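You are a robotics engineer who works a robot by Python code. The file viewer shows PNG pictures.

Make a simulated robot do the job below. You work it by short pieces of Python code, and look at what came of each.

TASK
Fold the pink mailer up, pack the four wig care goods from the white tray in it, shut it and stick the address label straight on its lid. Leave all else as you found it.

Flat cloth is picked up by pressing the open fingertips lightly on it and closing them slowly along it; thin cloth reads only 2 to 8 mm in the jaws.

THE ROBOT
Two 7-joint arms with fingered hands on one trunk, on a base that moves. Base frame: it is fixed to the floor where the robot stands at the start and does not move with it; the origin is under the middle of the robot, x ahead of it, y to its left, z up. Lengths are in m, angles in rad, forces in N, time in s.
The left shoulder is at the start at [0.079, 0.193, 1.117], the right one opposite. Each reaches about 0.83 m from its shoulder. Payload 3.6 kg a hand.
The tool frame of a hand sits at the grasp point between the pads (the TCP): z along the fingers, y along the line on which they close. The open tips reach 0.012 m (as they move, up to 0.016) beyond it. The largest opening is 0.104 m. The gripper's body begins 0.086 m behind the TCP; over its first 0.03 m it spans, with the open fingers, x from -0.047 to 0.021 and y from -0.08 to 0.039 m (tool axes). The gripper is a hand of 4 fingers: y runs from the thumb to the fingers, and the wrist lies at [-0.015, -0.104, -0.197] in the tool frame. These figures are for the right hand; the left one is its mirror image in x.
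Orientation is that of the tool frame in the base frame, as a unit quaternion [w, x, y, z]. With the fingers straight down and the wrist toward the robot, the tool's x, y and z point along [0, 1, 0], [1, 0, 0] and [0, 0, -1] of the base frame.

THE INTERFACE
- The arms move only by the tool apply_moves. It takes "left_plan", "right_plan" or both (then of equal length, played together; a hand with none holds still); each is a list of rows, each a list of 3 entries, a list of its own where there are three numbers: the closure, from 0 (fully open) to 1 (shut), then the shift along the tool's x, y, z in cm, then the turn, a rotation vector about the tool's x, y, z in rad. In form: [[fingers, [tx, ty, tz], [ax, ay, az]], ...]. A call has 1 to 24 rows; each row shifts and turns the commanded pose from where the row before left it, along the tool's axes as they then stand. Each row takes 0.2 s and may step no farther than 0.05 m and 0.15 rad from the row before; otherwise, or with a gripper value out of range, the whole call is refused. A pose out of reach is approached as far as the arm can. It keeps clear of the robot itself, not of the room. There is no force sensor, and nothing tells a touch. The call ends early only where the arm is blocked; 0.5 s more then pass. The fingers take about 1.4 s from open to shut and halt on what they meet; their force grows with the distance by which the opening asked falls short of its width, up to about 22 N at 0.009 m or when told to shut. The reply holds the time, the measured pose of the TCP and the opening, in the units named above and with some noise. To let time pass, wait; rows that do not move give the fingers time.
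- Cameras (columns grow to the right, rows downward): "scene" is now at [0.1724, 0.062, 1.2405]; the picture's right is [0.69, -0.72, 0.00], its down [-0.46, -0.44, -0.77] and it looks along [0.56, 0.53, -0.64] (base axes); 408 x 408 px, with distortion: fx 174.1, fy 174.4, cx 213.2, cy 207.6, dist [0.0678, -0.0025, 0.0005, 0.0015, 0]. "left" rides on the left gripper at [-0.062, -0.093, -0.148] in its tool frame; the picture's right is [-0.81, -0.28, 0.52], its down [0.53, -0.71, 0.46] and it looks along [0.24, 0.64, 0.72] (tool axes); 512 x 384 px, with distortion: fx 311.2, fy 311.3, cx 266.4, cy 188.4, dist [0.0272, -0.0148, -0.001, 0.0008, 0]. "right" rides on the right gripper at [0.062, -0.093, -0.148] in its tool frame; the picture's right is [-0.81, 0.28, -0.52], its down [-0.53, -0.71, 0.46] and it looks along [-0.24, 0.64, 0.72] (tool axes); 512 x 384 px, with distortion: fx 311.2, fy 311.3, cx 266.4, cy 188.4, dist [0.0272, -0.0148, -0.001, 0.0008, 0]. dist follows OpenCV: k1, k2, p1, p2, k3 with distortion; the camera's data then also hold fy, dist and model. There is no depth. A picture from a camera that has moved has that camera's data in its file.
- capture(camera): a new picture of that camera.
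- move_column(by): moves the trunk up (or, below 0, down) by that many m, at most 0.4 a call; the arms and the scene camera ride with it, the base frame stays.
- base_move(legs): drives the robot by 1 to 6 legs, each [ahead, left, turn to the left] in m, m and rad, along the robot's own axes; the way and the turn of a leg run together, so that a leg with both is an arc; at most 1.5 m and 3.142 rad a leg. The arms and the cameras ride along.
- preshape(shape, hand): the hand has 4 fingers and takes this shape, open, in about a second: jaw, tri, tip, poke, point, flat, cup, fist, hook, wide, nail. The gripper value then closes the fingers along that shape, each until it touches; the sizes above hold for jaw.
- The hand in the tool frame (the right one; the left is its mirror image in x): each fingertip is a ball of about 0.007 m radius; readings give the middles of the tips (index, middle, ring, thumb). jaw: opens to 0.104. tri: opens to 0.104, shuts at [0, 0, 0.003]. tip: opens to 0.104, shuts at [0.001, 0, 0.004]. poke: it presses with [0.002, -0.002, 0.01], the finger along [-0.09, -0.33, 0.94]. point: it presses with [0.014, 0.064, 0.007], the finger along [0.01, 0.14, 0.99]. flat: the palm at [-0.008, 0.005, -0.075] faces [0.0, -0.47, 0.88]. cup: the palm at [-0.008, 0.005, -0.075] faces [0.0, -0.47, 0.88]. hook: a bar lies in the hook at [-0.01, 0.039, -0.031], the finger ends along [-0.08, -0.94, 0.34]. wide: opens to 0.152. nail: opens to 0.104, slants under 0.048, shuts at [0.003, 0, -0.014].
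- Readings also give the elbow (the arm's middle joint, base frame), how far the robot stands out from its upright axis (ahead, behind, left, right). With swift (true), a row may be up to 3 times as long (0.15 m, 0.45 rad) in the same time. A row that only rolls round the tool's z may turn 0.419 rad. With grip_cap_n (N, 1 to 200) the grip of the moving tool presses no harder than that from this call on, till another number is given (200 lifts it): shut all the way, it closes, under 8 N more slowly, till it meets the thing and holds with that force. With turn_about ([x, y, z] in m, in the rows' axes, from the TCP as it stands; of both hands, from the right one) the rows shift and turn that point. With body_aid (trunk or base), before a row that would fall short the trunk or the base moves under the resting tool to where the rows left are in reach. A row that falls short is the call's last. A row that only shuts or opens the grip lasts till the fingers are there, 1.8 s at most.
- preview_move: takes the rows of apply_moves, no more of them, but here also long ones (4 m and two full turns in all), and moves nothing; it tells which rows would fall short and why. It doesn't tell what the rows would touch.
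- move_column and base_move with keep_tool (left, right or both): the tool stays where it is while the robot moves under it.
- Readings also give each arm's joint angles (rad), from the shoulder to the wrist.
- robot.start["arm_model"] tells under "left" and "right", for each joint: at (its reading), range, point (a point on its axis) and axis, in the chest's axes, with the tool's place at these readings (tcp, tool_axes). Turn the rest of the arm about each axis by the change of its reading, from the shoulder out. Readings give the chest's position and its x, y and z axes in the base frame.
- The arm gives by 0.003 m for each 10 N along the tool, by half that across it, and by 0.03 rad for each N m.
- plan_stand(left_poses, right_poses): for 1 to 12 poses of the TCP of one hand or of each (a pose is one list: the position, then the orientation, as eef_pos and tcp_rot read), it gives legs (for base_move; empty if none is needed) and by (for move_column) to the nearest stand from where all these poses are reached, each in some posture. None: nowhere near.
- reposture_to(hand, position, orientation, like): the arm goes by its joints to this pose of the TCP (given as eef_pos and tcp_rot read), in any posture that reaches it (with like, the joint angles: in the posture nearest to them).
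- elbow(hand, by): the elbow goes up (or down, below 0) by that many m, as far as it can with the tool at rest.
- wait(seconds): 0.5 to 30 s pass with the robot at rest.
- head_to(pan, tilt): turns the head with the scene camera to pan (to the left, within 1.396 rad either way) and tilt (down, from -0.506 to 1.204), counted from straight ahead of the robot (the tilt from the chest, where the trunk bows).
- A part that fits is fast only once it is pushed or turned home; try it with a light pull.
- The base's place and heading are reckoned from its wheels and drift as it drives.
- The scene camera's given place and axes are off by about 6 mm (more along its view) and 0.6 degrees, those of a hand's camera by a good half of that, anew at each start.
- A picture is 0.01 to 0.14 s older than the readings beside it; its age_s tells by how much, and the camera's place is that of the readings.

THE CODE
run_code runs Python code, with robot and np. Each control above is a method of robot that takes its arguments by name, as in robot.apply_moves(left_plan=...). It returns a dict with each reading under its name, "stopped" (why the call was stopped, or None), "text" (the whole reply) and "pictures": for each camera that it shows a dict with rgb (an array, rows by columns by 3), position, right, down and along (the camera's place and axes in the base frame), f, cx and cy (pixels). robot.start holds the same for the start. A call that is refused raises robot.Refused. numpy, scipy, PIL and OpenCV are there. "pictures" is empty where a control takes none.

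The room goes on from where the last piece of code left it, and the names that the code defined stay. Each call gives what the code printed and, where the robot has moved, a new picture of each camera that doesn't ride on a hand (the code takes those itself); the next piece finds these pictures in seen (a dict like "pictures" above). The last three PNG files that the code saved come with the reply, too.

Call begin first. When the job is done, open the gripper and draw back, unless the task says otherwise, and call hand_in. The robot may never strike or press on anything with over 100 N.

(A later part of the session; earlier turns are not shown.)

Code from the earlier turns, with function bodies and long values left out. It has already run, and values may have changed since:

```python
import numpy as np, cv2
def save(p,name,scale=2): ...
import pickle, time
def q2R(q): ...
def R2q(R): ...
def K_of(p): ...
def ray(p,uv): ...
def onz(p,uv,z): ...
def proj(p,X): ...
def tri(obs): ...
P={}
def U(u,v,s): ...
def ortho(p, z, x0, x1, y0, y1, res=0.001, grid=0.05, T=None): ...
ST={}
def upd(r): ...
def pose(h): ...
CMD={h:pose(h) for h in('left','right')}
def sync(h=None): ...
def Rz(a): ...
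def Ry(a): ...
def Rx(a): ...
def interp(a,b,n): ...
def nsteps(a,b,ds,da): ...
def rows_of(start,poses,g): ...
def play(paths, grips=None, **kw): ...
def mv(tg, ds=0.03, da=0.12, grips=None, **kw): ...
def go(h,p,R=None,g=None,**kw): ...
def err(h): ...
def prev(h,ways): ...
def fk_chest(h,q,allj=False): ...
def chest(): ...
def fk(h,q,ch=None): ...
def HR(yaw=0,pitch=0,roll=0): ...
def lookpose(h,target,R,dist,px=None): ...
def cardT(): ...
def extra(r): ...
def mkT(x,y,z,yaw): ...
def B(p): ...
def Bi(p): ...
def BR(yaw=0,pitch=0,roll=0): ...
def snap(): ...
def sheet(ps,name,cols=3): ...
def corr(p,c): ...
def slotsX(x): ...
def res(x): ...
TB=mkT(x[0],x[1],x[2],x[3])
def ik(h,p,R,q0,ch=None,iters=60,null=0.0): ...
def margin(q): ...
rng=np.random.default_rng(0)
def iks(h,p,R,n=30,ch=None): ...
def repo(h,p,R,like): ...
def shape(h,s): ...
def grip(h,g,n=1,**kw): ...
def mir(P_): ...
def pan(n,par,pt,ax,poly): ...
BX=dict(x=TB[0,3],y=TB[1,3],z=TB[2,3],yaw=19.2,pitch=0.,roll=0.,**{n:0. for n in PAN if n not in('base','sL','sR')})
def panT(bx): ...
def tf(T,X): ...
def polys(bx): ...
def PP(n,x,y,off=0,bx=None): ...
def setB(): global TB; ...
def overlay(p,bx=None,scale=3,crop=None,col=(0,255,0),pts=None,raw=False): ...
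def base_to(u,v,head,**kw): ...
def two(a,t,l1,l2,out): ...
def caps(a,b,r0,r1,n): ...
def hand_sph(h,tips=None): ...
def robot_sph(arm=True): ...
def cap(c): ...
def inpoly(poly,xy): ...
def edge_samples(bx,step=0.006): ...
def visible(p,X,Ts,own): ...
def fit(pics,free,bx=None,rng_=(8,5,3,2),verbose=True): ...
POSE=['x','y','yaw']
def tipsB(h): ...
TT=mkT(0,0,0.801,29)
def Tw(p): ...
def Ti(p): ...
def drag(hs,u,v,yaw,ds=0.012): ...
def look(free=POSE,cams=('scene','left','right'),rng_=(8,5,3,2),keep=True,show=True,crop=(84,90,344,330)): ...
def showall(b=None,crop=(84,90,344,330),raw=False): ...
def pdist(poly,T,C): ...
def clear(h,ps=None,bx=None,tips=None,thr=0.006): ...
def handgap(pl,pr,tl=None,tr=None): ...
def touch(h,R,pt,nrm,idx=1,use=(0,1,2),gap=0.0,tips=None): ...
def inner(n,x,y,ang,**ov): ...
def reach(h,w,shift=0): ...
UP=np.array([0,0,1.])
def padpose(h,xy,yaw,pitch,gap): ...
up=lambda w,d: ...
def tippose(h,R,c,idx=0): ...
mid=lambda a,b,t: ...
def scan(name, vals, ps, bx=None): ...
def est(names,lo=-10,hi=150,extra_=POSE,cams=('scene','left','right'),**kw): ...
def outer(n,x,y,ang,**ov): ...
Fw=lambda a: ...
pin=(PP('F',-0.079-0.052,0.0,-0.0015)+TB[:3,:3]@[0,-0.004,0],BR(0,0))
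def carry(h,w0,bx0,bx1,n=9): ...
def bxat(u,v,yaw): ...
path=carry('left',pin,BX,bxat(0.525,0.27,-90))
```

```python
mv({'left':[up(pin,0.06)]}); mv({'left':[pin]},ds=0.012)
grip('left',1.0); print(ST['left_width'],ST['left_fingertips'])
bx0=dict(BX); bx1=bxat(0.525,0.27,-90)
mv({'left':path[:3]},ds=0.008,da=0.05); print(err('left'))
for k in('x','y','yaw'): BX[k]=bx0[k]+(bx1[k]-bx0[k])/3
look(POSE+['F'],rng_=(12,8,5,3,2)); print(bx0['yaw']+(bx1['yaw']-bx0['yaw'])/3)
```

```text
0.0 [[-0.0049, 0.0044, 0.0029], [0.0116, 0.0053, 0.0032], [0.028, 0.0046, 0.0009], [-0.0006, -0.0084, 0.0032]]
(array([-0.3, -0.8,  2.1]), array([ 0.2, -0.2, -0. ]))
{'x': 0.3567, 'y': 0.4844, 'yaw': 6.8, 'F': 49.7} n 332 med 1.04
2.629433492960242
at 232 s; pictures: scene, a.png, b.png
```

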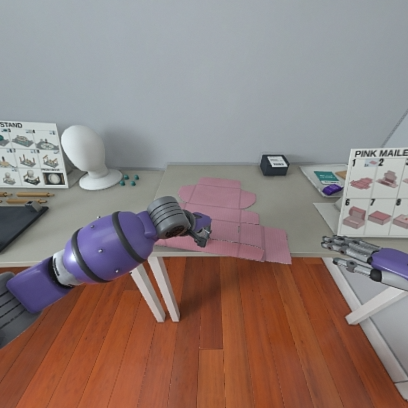

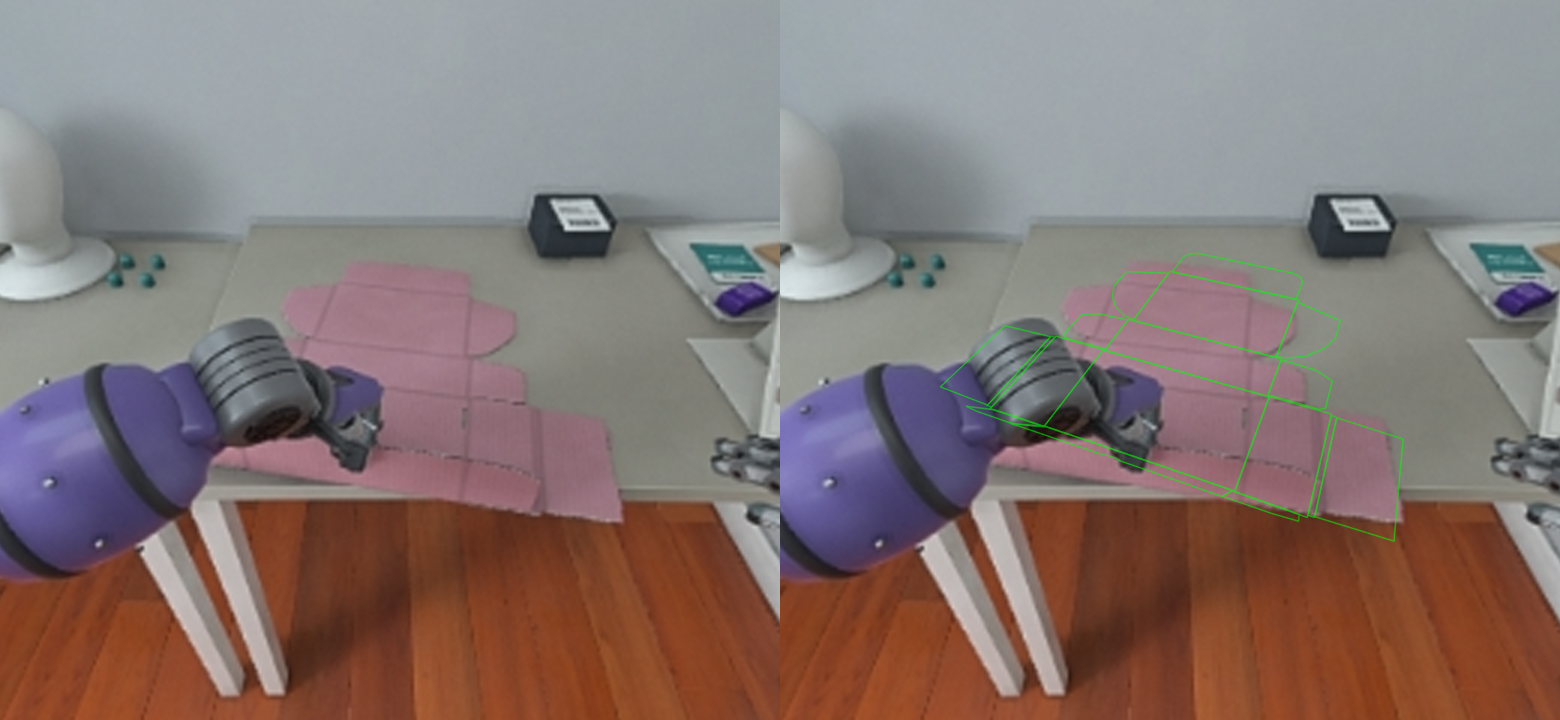

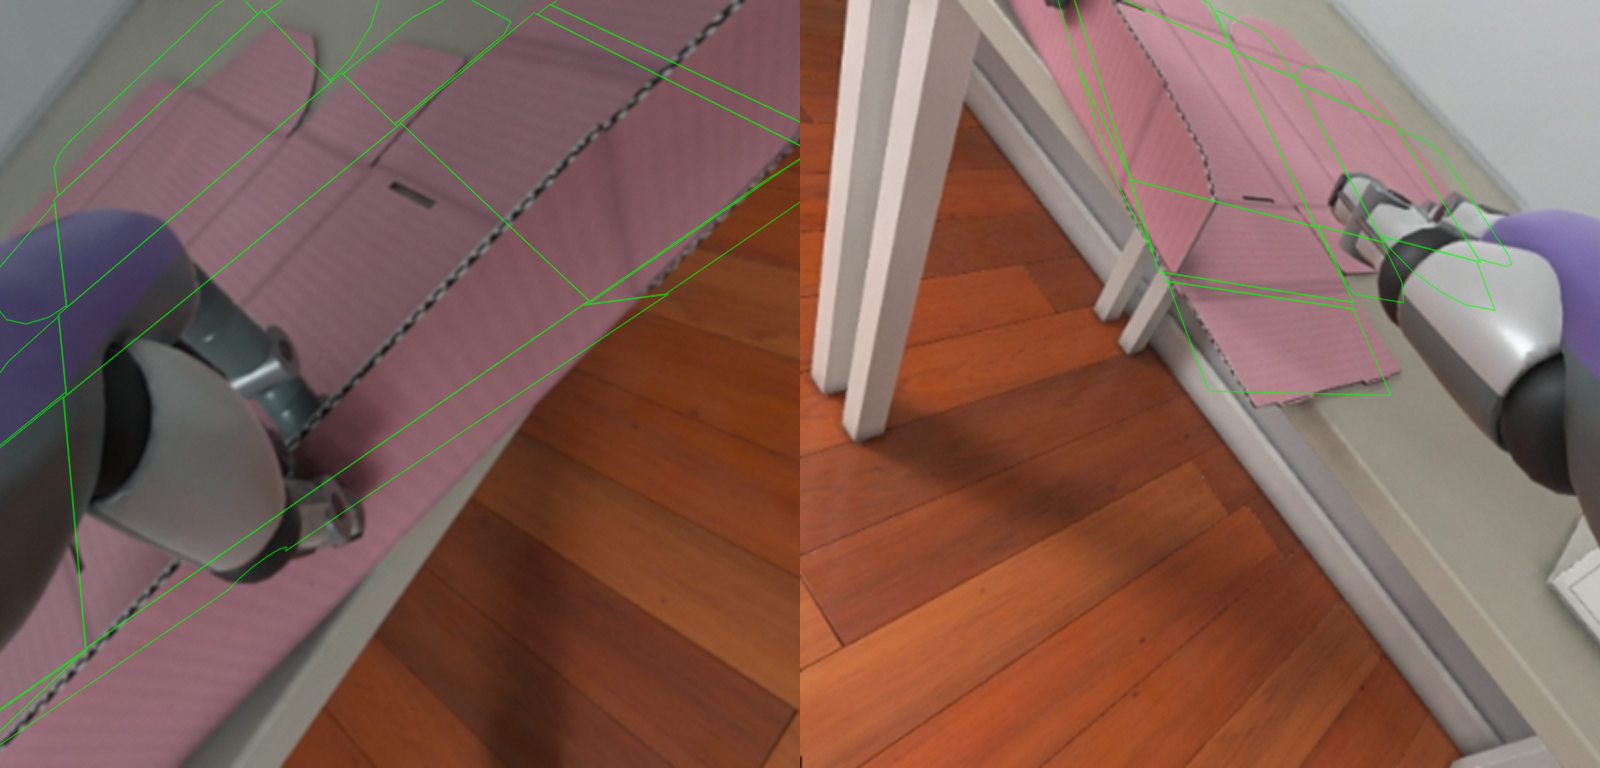

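```python
from scipy.optimize import minimize
def masks(p):
    lab=cv2.cvtColor(p['rgb'].astype(np.float32)/255,cv2.COLOR_RGB2Lab); a,b=lab[...,1],lab[...,2]
    pink=(a>8)&(b<0.75*a-1)&(b>-0.55*a)
    rob=np.zeros(pink.shape,np.uint8); S=p['sph']; D=S[:,:3]-p['position']; z=D@p['along']; ok=(z>0.4*np.linalg.norm(D,axis=1))&(np.linalg.norm(D,axis=1)>S[:,3]+0.012)
    for uv,r,zz in zip(proj(p,S[ok,:3]),S[ok,3],z[ok]): cv2.circle(rob,(int(uv[0]),int(uv[1])),int((r+0.004)*p['f']/zz*1.15),1,-1)
    w=np.where(pink,1.0,np.where(rob>0,0.0,-1.0)).astype(np.float32)
    return w
def silh(p,bx):
    m=np.zeros(p['rgb'].shape[:2],np.uint8)
    for n,X in polys(bx).items():
        Xs=np.vstack([np.linspace(X[i],X[(i+1)%len(X)],3,endpoint=False) for i in range(len(X))])
        D=Xs-p['position']; z=D@p['along']; lim=0.3*np.linalg.norm(D,axis=1)
        if (z<lim).all(): continue
        Xs=Xs+np.outer(np.maximum(lim-z,0),p['along'])
        a=np.stack([(Xs-p['position'])@p[k] for k in('right','down','along')],1); n2=a[:,:2]/a[:,2:]; r2=np.minimum((n2**2).sum(1,keepdims=True),2.0)
        uv=n2*(1+p['dist'][0]*r2+p['dist'][1]*r2**2)*[p['f'],p['fy']]+[p['cx'],p['cy']]
        cv2.fillPoly(m,[np.round(uv*8).astype(np.int32)],1,cv2.LINE_8,3)
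    return m
def coarse(ps,free,bx=None,span=1.0,n=14,pop=40):
    bx=dict(bx or BX); W=[masks(p) for p in ps]; wt=[1.0 if p['name']=='scene' else 0.08 for p in ps]
    sg=np.array([0.02 if f in'xyz' else (7 if f in('yaw','pitch','roll') else 18) for f in free])*span; mu=np.array([bx[f] for f in free],float)
    def sc(z): b=dict(bx,**dict(zip(free,z))); return sum(k*float((silh(p,b)*w).sum()) for p,w,k in zip(ps,W,wt))
    best=(sc(mu),mu); C=np.diag(sg**2)
    for it in range(n):
        Z=rng.multivariate_normal(mu,C,pop); s=np.array([sc(z) for z in Z]); e=Z[np.argsort(-s)[:pop//5]]
        if s.max()>best[0]: best=(s.max(),Z[s.argmax()])
        C=0.4*C+0.6*((e-mu).T@(e-mu))/len(e); mu=e.mean(0)
    return dict(bx,**dict(zip(free,best[1])))
def track(free=POSE,span=1.0,cams=('scene','left','right'),show=True,keep=True,**kw):
    look(None,cams,show=False); ps=[P[c[0]] for c in cams]
    b=coarse(ps,free,span=span); b=fit(ps,free,b,rng_=(4,3,2))
    if keep: BX.update(b); setB()
    if show: showall(b,**kw)
    return b
BX['F']=88; BX['yaw']=15
go('left',*up(CMD['left'],0.005),ds=0.003); t0=time.time()
track(POSE+['F']); print(time.time()-t0,err('left'),Ti(B([0,0,0])),Bi(pose('left')[0]))
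```

```text
{'x': 0.3192, 'y': 0.4782, 'yaw': 18.0, 'F': 111.2} n 652 med 0.38
12.737529516220093 (array([-1.1,  0.1, -0.6]), array([ 0.2, -0.2, -0. ])) [0.51100749 0.26351534 0.0027    ] [-0.0804187  -0.00262441  0.0564    ]
at 234 s; pictures: scene, a.png, b.png
```

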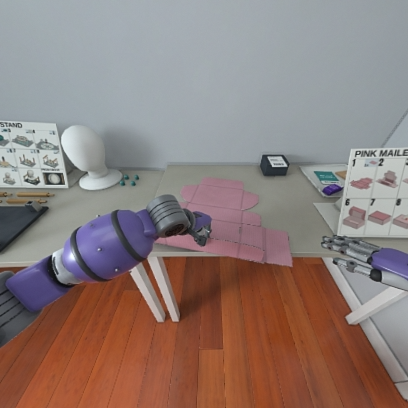

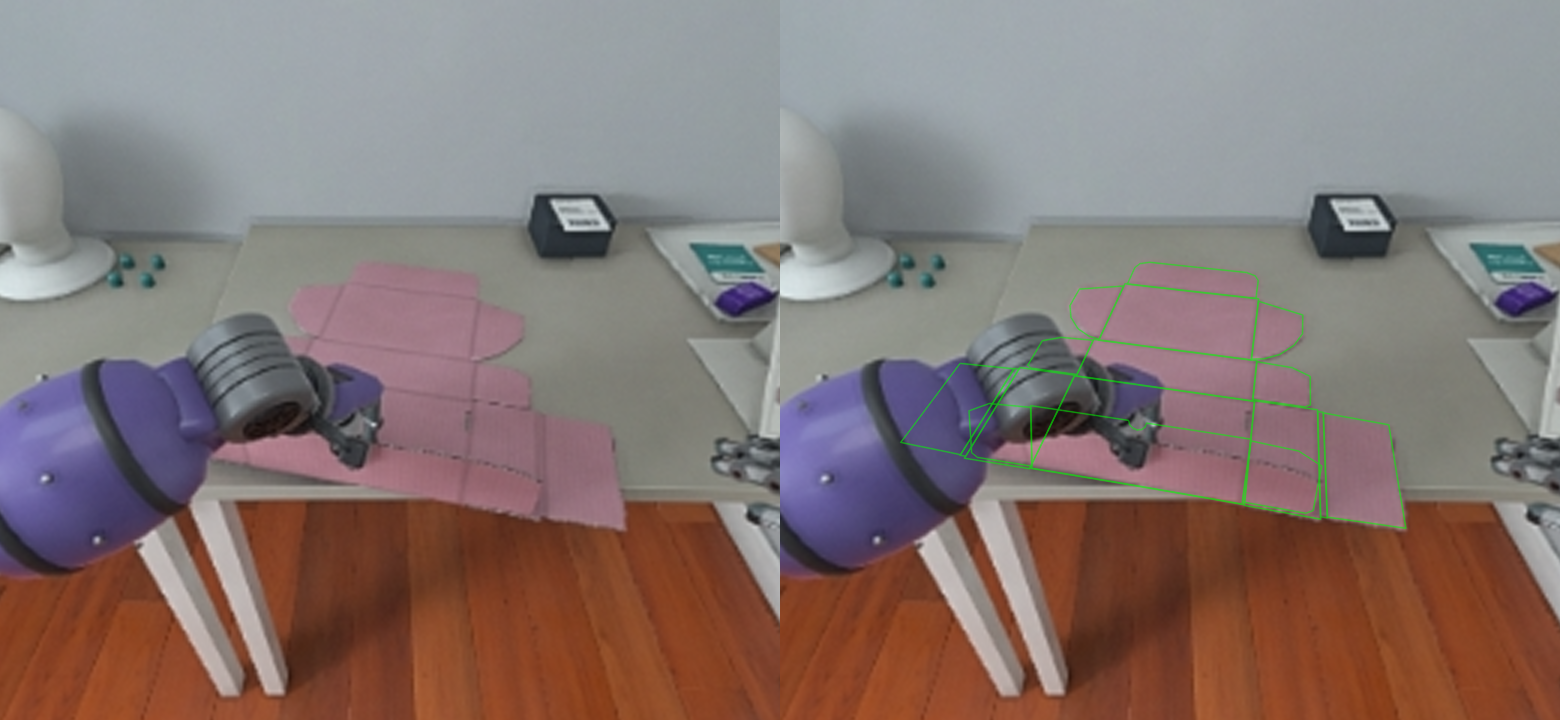

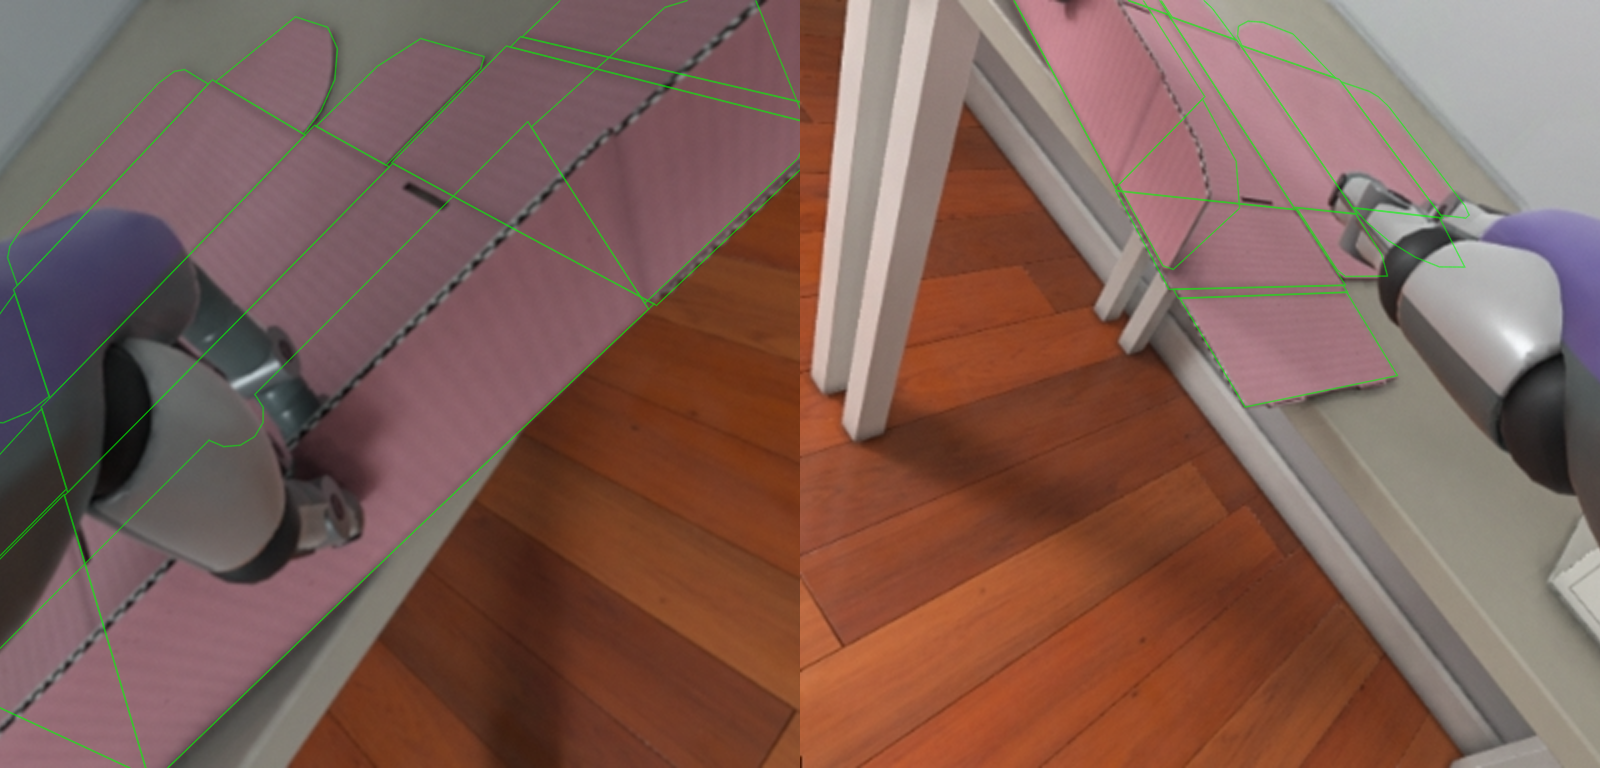

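```python
BX['F']=88
mv({'left':[up(w,0.005) for w in path[3:7]]},ds=0.008,da=0.05); print(err('left'))
def guess_from_pinch(h,loc,lag):
    p,R=pose(h); yaw=np.degrees(np.arctan2(R[1,1],R[0,1]))+lag; c=p-Rz(yaw)@loc; BX.update(x=c[0],y=c[1],yaw=yaw)
guess_from_pinch('left',np.array([-0.0805,-0.003,0]),15)
track(POSE); print(Ti(B([0,0,0])),BX['yaw']-29,Bi(pose('left')[0]))
```

```text
(array([ 0.4, -0.8,  0.6]), array([-0.1, -0.2, -0.3]))
{'x': 0.3375, 'y': 0.4974, 'yaw': -24.9} n 836 med 0.4
[0.53636184 0.2714087  0.0027    ] -53.90524287652278 [-0.0793893 -0.0045701  0.0574   ]
at 238 s; pictures: scene, a.png, b.png
```

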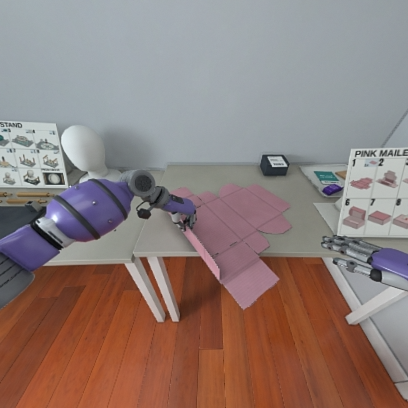

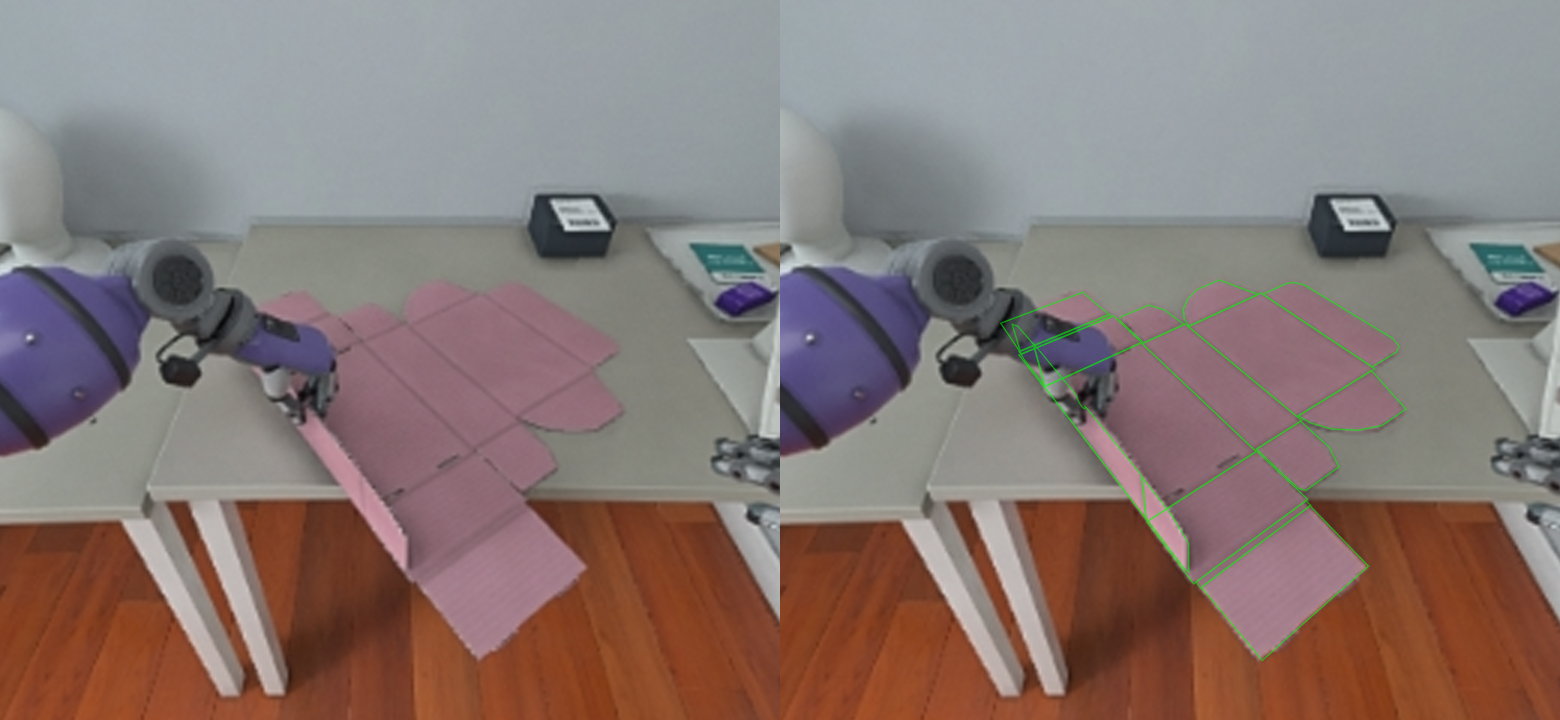

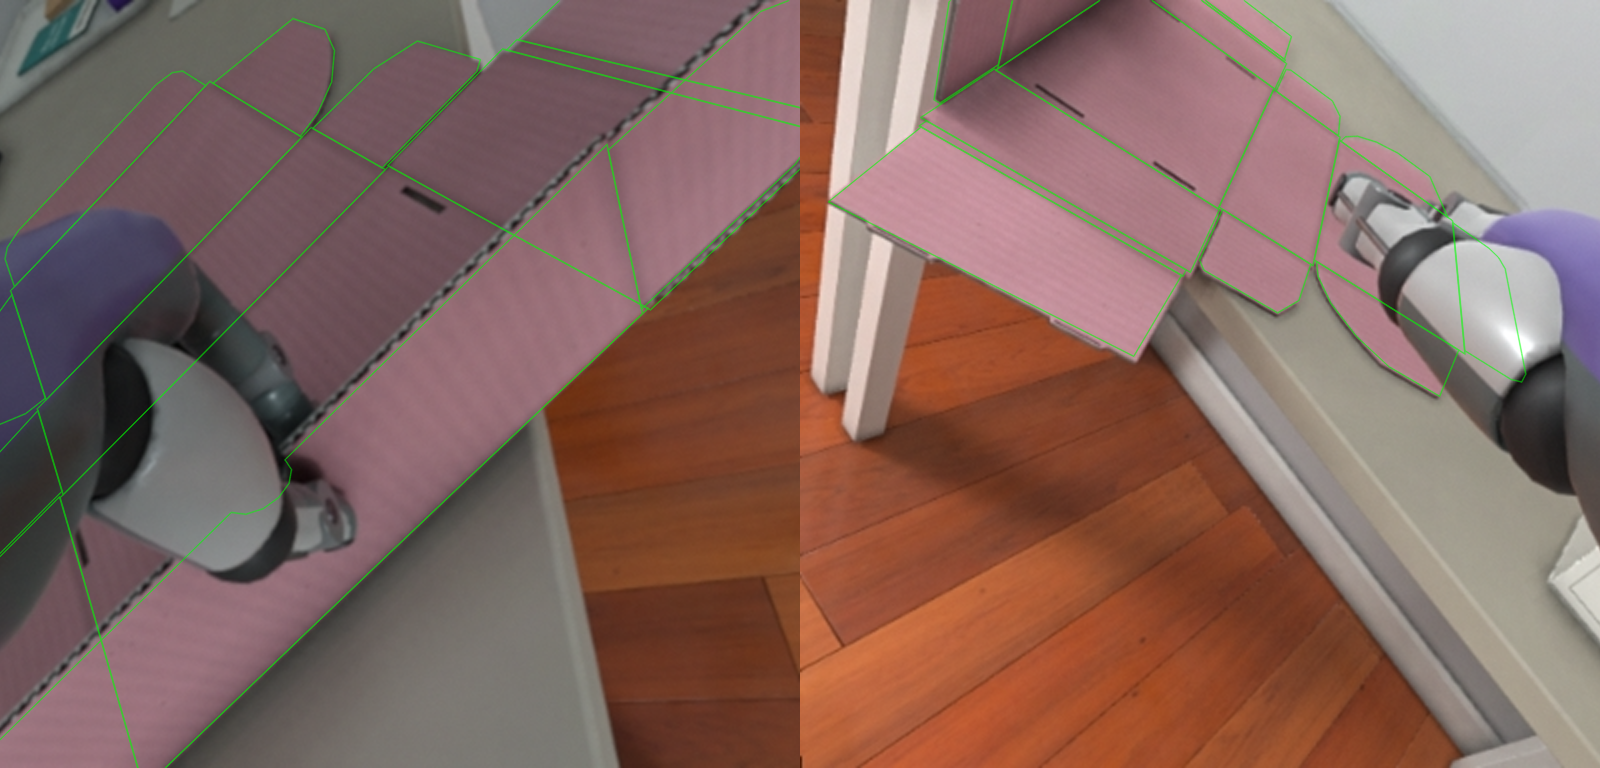

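```python
bx1=bxat(0.517,0.27,-86); path=carry('left',CMD['left'],BX,bx1,5)
s=prev('left',path); print(s,[reach('left',w) for w in path])
if s.startswith('every'):
    mv({'left':path},ds=0.008,da=0.05); BX.update(bx1)
    track(POSE,0.6); print(Ti(B([0,0,0])),BX['yaw']-29,Bi(pose('left')[0]))
```

```text
every row is in reach
left fingertips at the last pose, as now bent (base frame): [[0.272, 0.543, 0.856], [0.285, 0.552, 0.856], [0.3, 0.561, 0.862], [0.272, 0.558, 0.857]] [0.52, 0.535, 0.551, 0.567, 0.582]
{'x': 0.3208, 'y': 0.4881, 'yaw': -57.0} n 801 med 0.4
[0.51723458 0.27138558 0.0027    ] -86.01775296863445 [-0.0782058  -0.00481571  0.0572    ]
at 242 s; pictures: scene, a.png, b.png
```

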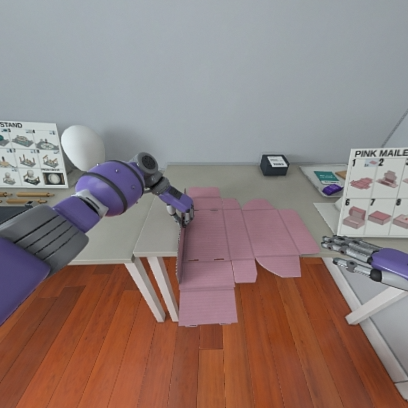

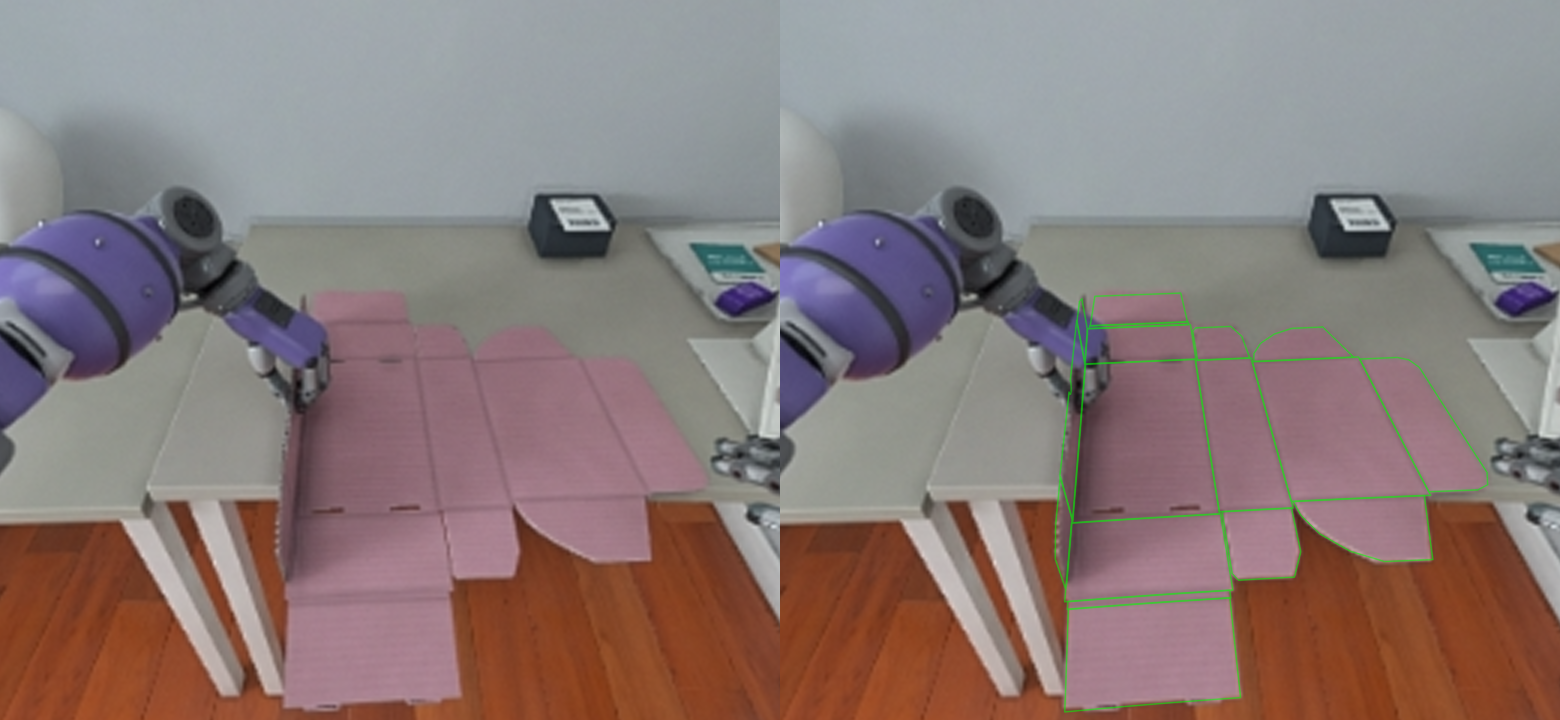

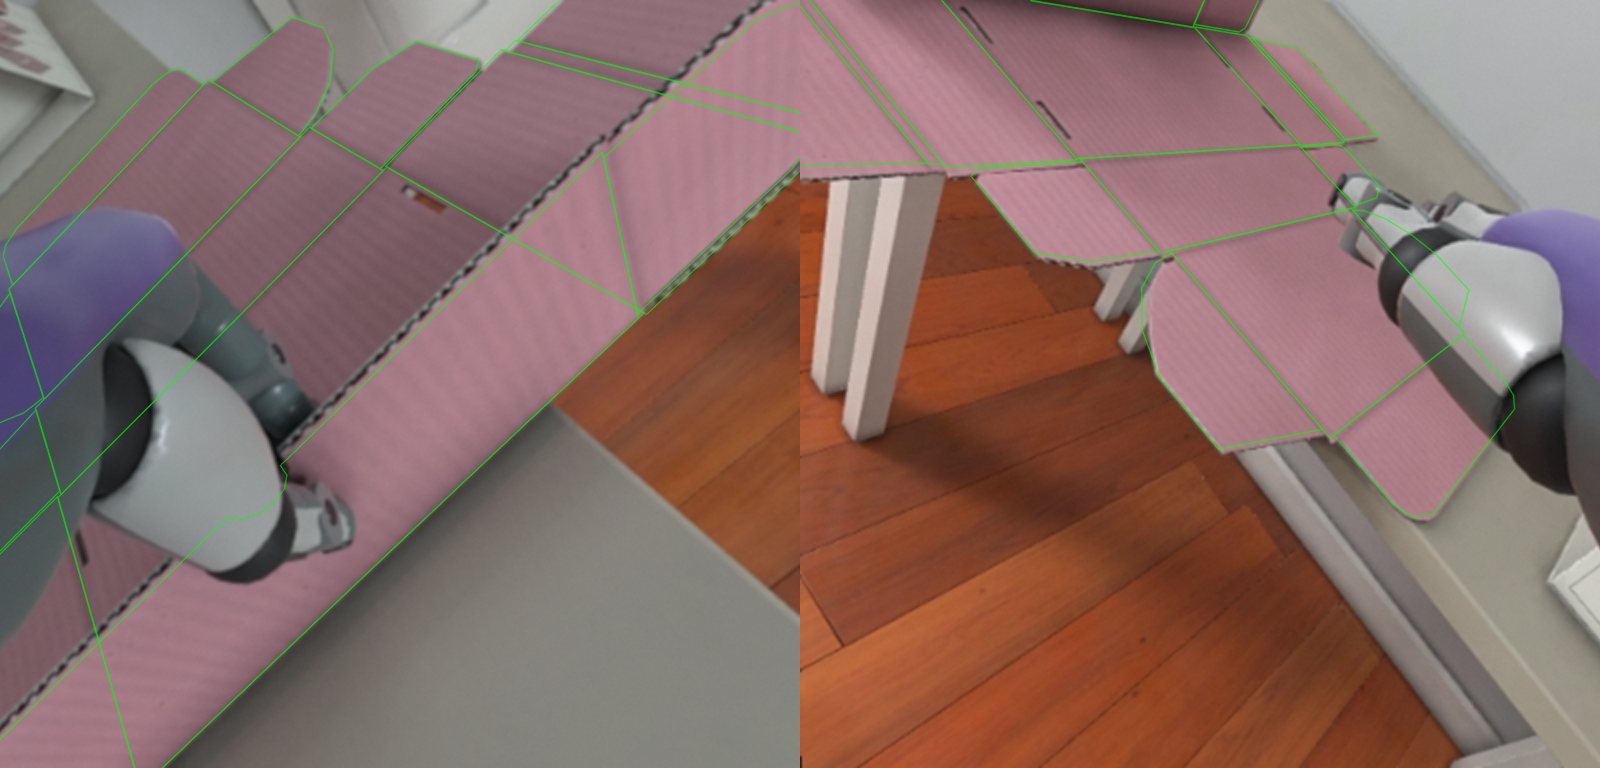

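```python
go('left',*up(CMD['left'],-0.004),ds=0.003); grip('left',0.55); go('left',*up(CMD['left'],0.10))
shape('left','flat')
look(POSE+['F'],rng_=(4,3,2),show=False); print(ST['left_fingertips'],ST['right_fingertips'])
def TR(yaw=0,pitch=0,roll=0): return Rz(29)@HR(yaw,pitch,roll)
rul=touch('left',BR(24,0),B([0.063,-0.040,0]),UP,gap=-0.008)
print(reach('left',rul),clear('left',up(rul,0.008),dict(BX,K=120),thr=0.02))
Kspec=[(-25,0.150,-0.112,30,40),(0,0.150,-0.112,30,40),(20,0.150,-0.108,32,37),(35,0.148,-0.075,40,32),(50,0.146,-0.055,48,27),(70,0.145,-0.05,52,22),(90,0.145,-0.05,55,15),(105,0.145,-0.05,55,10),(122,0.145,-0.05,55,5)]
Kw=lambda a,x,y,yw,pt: touch('right',TR(yw,pt),*outer('K',x,y,a))
ways=[Kw(*s) for s in Kspec]
for s,w in zip(Kspec,ways): print(s[0],reach('right',w),clear('right',w,dict(BX,K=max(s[0],0)),thr=0.008),handgap(rul,w))
pre=[(ways[0][0]+TT[:3,:3]@[-0.12,-0.08,0.10],ways[0][1]),(ways[0][0]+TT[:3,:3]@[-0.12,-0.08,-0.01],ways[0][1])]
print([clear('right',w,thr=0.02) for w in pre],[reach('right',w) for w in pre],Ti(pre[0][0]),Ti(CMD['right'][0]))
print(prev('right',pre+ways)); print(prev('left',[up(rul,0.06),rul]))
```

```text
{'x': 0.3219, 'y': 0.4863, 'yaw': -57.5, 'F': 87.0} n 863 med 0.41
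[[-0.0106, 0.0962, -0.024], [0.011, 0.106, -0.0193], [0.0327, 0.098, -0.0242], [-0.0411, 0.0556, -0.0463]] [[0.0117, 0.0962, -0.0234], [-0.0115, 0.1064, -0.0188], [-0.0327, 0.0968, -0.0236], [0.0399, 0.0556, -0.0462]]
0.465 {'base': ('f1', 0), 'F': ('palm', 7), 'K': ('f0', 1), 'lid': ('f0', 13), 'feR': ('palm', 15), 'keR': ('th', 16), 'table': ('f1', 3)}
-25 0.479 {} ('f0', 'f1', 86)
0 0.449 {'K': ('f1', 3), 'lid': ('f2', 5), 'keR': ('f0', -4), 'duR': ('f2', -3)} ('f0', 'f0', 86)
20 0.424 {'K': ('f0', 5), 'keR': ('f0', -2)} ('f0', 'f0', 83)
35 0.43 {'K': ('f0', 3), 'lid': ('f0', 5), 'keR': ('f0', 3), 'duR': ('f0', 3)} ('f0', 'f0', 66)
50 0.441 {'K': ('f0', 3), 'lid': ('f0', 7)} ('f0', 'f0', 60)
70 0.432 {'K': ('f0', 3)} ('f0', 'f0', 54)
90 0.419 {'K': ('f0', 3)} ('f0', 'f0', 41)
105 0.408 {'K': ('f0', 3), 'lid': ('f0', 8)} ('f0', 'f0', 29)
122 0.404 {'K': ('f0', 3), 'lid': ('f0', 6)} ('f0', 'f0', 15)
[{}, {}] [0.368, 0.469] [ 0.22787376  0.02215594 -0.02616591] [ 0.28 -0.08  0.12]
right hand would fall short: row 11 (row 11: joint 3 at its end (1 is at the shoulder); short by 0.016 m and 0.07 rad; another posture of the arm reaches the last pose; with body_aid the robot looks for a place from which the rows are in reach)
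right fingertips at the last pose, as now bent (base frame): [[0.284, 0.403, 0.871], [0.308, 0.411, 0.867], [0.329, 0.4, 0.871], [0.252, 0.365, 0.891]]
every row is in reach
left fingertips at the last pose, as now bent (base frame): [[0.302, 0.399, 0.807], [0.322, 0.411, 0.802], [0.328, 0.434, 0.807], [0.252, 0.396, 0.83]]
at 247 s; pictures: scene
```

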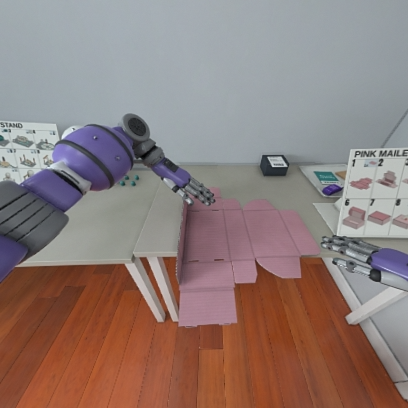

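```python
def pclear(h,ways,bx=None,thr=0.006,start=None):
    cur=start or CMD[h]; out={}
    for k,w in enumerate(ways):
        for q in interp(cur,w,nsteps(cur,w,0.01,0.08)):
            for n,(part,d) in clear(h,q,bx,thr=thr).items():
                if n not in out or d<out[n][1]: out[n]=(part,d,k)
        cur=w
    return out
rul=touch('left',BR(24,-4),B([0.063,-0.040,0]),UP,gap=-0.008)
print(clear('left',up(rul,0.008),dict(BX,K=120),thr=0.02))
a=pclear('right',pre+ways[:1],thr=0.012); b=pclear('left',[up(rul,0.06),up(rul,0.015)],thr=0.008); print(a,b)
assert min([v[1] for v in list(a.values())+list(b.values())]+[9])>3
mv({'left':[up(rul,0.06)],'right':[pre[0]]})
mv({'left':[rul]},ds=0.008); print(err('left'),tipsB('left'))
mv({'right':[pre[1],ways[0]]},ds=0.02)
mv({'right':ways[1:5]},ds=0.006); print(err('left'),err('right'),ST['right_joint angles'])
BX['K']=48; track(POSE+['K','lid'],0.5)
```

```text
{'base': ('f1', 0), 'F': ('palm', 19), 'K': ('f0', -1), 'lid': ('f0', 9), 'keR': ('th', 14), 'table': ('f1', 3)}
{} {'base': ('f1', 7, 1)}
(array([-0.5, -0.2,  2.1]), array([-0.1, -0.7, -0.3])) [[ 0.063  -0.0647  0.0074]
 [ 0.0651 -0.0415  0.005 ]
 [ 0.0473 -0.0243  0.0077]
 [ 0.0404 -0.1073  0.0324]]
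(array([0.8, 1.3, 2.4]), array([-0.5, -1.2,  0.5])) (array([-1.5, -3.8,  0.8]), array([-0.3,  0.1,  0. ])) [1.785, 1.011, -2.224, 1.712, -1.756, -0.361, 3.018]
{'x': 0.3232, 'y': 0.4929, 'yaw': -57.1, 'K': 45.3, 'lid': 1.2} n 594 med 0.4
at 260 s; pictures: scene, a.png, b.png
```

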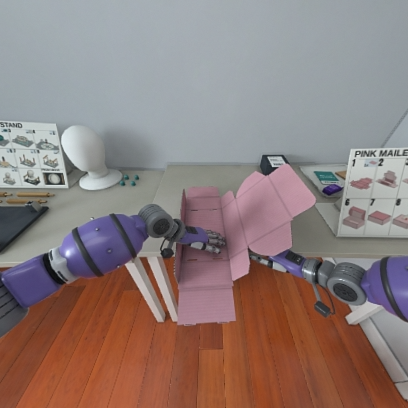

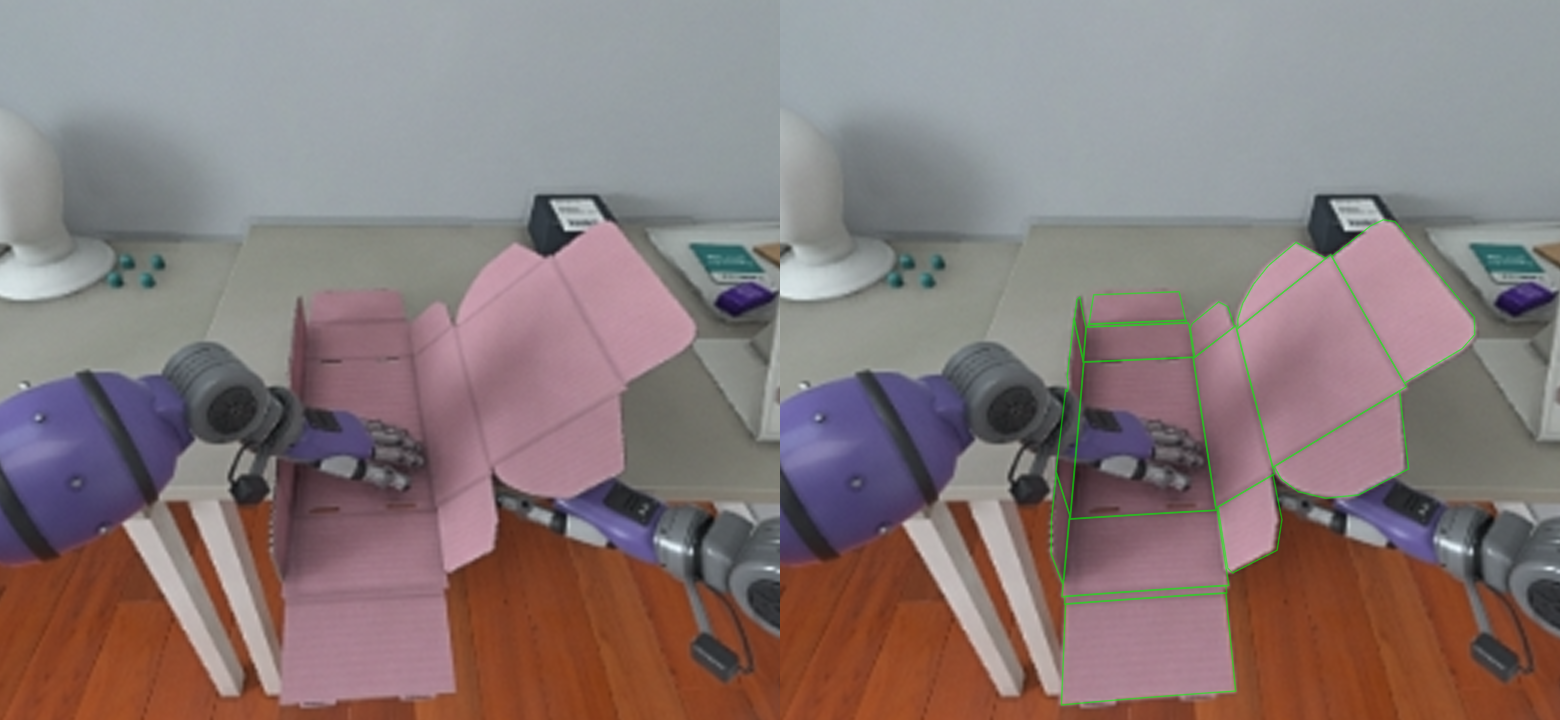

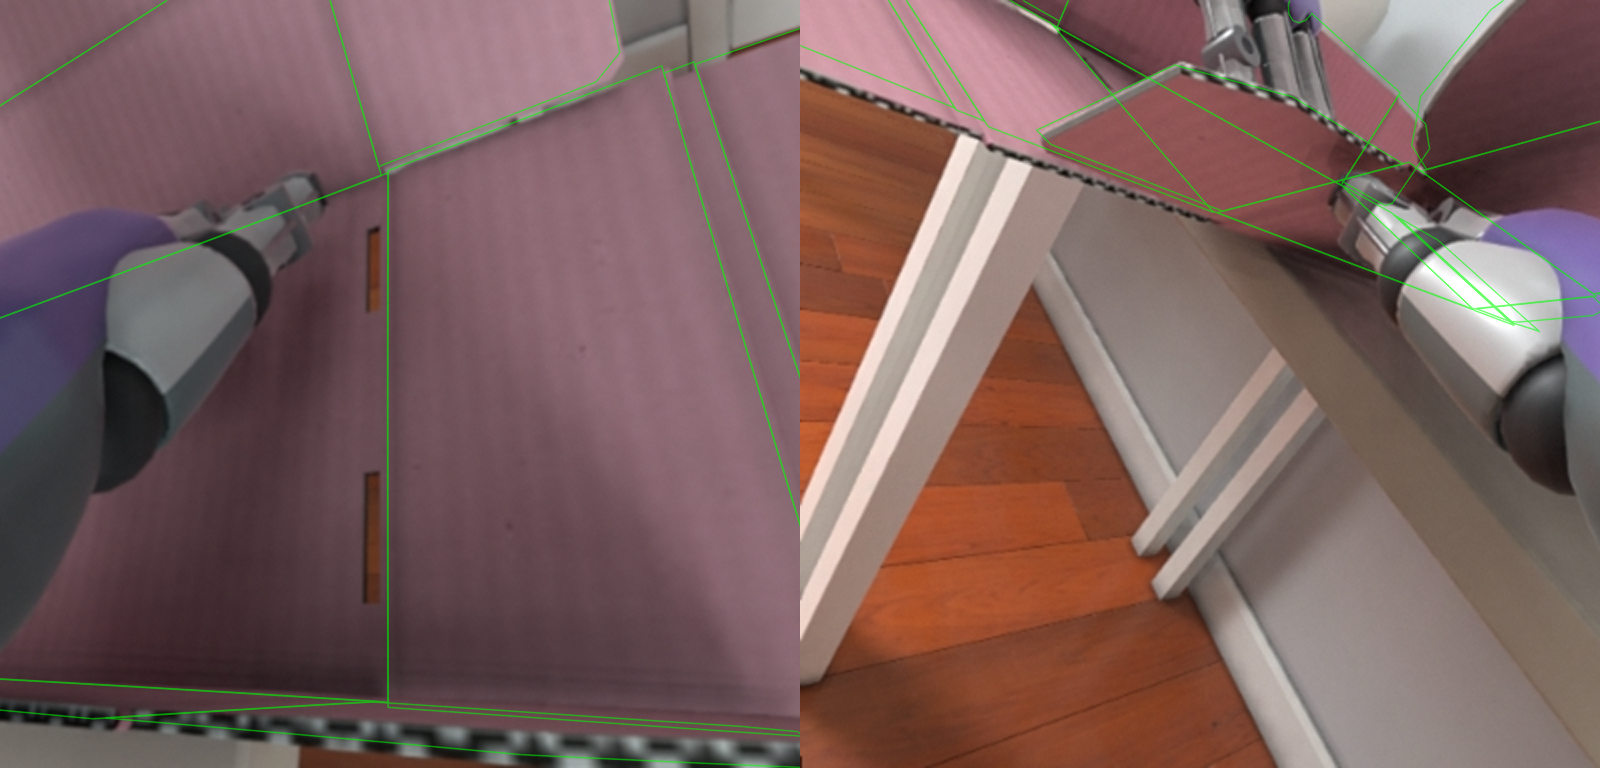

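```python
Kspec2=[(70,0.145,-0.05,52,22),(90,0.145,-0.05,55,15),(105,0.145,-0.05,55,10),(124,0.145,-0.05,55,5)]
w2=[Kw(*s) for s in Kspec2]; print(prev('right',w2))
for pt in(27,20):
    w3=[Kw(a,x,y,yw,max(p_,pt)) for a,x,y,yw,p_ in Kspec2]; print(prev('right',w3))
for q,m,pts in iks('right',*w2[-1],16)[:5]: print(np.round(q,2),round(m,2),np.round(Ti(pts[3]),2))
print(Ti(ST['right_elbow']))
```

```text
right hand would fall short: row 4 (row 4: joint 3 at its end (1 is at the shoulder); short by 0.016 m and 0.07 rad; another posture of the arm reaches the last pose; with body_aid the robot looks for a place from which the rows are in reach)
right fingertips at the last pose, as now bent (base frame): [[0.285, 0.412, 0.869], [0.308, 0.42, 0.866], [0.33, 0.409, 0.869], [0.252, 0.374, 0.888]]
right hand would fall short: row 1 (row 1: joint 3, 7 at its end (1 is at the shoulder); short by 0.009 m and 0.035 rad; another posture of the arm reaches the last pose; with body_aid the robot looks for a place from which the rows are in reach)
right fingertips at the last pose, as now bent (base frame): [[0.286, 0.411, 0.866], [0.309, 0.419, 0.867], [0.331, 0.407, 0.866], [0.252, 0.368, 0.868]]
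right hand would fall short: row 2 (row 2: joint 3, 7 at its end (1 is at the shoulder); short by 0.021 m and 0.07 rad; another posture of the arm reaches the last pose; with body_aid the robot looks for a place from which the rows are in reach)
right fingertips at the last pose, as now bent (base frame): [[0.285, 0.411, 0.867], [0.308, 0.419, 0.866], [0.33, 0.407, 0.867], [0.252, 0.369, 0.875]]
[ 0.9   0.61 -0.55  1.84  1.   -1.17 -0.34] 0.67 [ 0.11 -0.12  0.16]
[ 1.21  0.84 -1.03  1.84  1.14 -0.86 -0.14] 0.67 [ 0.14 -0.17  0.23]
[ 1.77  0.91 -1.77  1.84  1.23 -0.5   0.09] 0.67 [ 0.18 -0.18  0.33]
[ 0.78  0.34 -0.24  1.84 -2.31  1.42  2.6 ] 0.4 [ 0.09 -0.05  0.11]
[ 2.17  0.77 -2.32  1.84 -2.05  0.2  -2.68] 0.25 [ 0.22 -0.15  0.4 ]
[ 0.1518908  -0.20493263  0.3245    ]
at 260 s; pictures: scene
```

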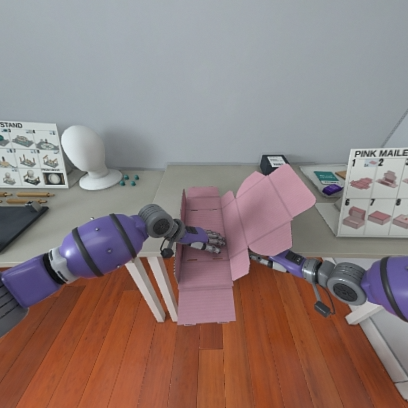

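```python
AX7=np.array([0,0.805,0.593])
def rollax(R,deg): return R@cv2.Rodrigues(AX7*np.radians(deg))[0]
for rl in(-20,20):
    w3=[touch('right',rollax(TR(yw,p_),rl*min(1,(i+1)/2)),*outer('K',x,y,a)) for i,(a,x,y,yw,p_) in enumerate(Kspec2)]
    print(rl,prev('right',w3)); print([clear('right',w,dict(BX,K=s[0],lid=0),thr=0.008) for w,s in zip(w3,Kspec2)])
```

```text
-20 every row is in reach
right fingertips at the last pose, as now bent (base frame): [[0.287, 0.408, 0.863], [0.308, 0.42, 0.866], [0.33, 0.413, 0.876], [0.257, 0.364, 0.874]]
[{'K': ('f0', 3)}, {'K': ('f0', 3)}, {'K': ('f0', 3)}, {'K': ('f0', 3)}]
20 right hand would fall short: row 1, 2, 3 (row 1: joint 3, 7 at its end (1 is at the shoulder); short by 0.024 m and 0.157 rad; another posture of the arm reaches the last pose; with body_aid the robot looks for a place from which the rows are in reach)
right fingertips at the last pose, as now bent (base frame): [[0.285, 0.417, 0.875], [0.307, 0.421, 0.865], [0.327, 0.406, 0.862], [0.253, 0.384, 0.903]]
[{'K': ('f0', 3), 'lid': ('f0', 8)}, {'K': ('f0', 3), 'lid': ('f0', 4)}, {'K': ('f0', 3), 'lid': ('f0', 3)}, {'K': ('f0', 3), 'lid': ('f0', 3)}]
at 260 s; pictures: scene
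```

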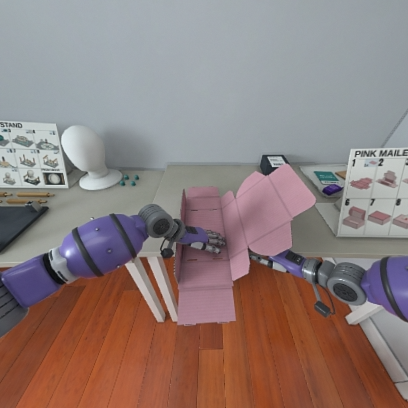

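```python
Kw2=lambda a,rl=-20,pt=None:touch('right',rollax(TR(54,np.interp(a,[70,124],[22,5])),rl),*outer('K',0.146,-0.05,a))
print(mv({'right':[Kw2(70,-10),Kw2(88),Kw2(105)]},ds=0.006),err('left'),err('right'))
BX['K']=98; track(POSE+['K','lid'],0.5); print(tipsB('left'))
```

```text
True (array([1.3, 2.6, 4.2]), array([-0.6, -1.5,  0.5])) (array([-1.1, -1.6,  2.1]), array([ 0.3,  0.1, -0.3]))
{'x': 0.3232, 'y': 0.4925, 'yaw': -57.2, 'K': 100.8, 'lid': 2.1} n 528 med 0.37
[[ 0.0643 -0.0657  0.0111]
 [ 0.065  -0.0424  0.0054]
 [ 0.0492 -0.0252  0.0117]
 [ 0.0424 -0.1084  0.0357]]
at 264 s; pictures: scene, a.png, b.png
```

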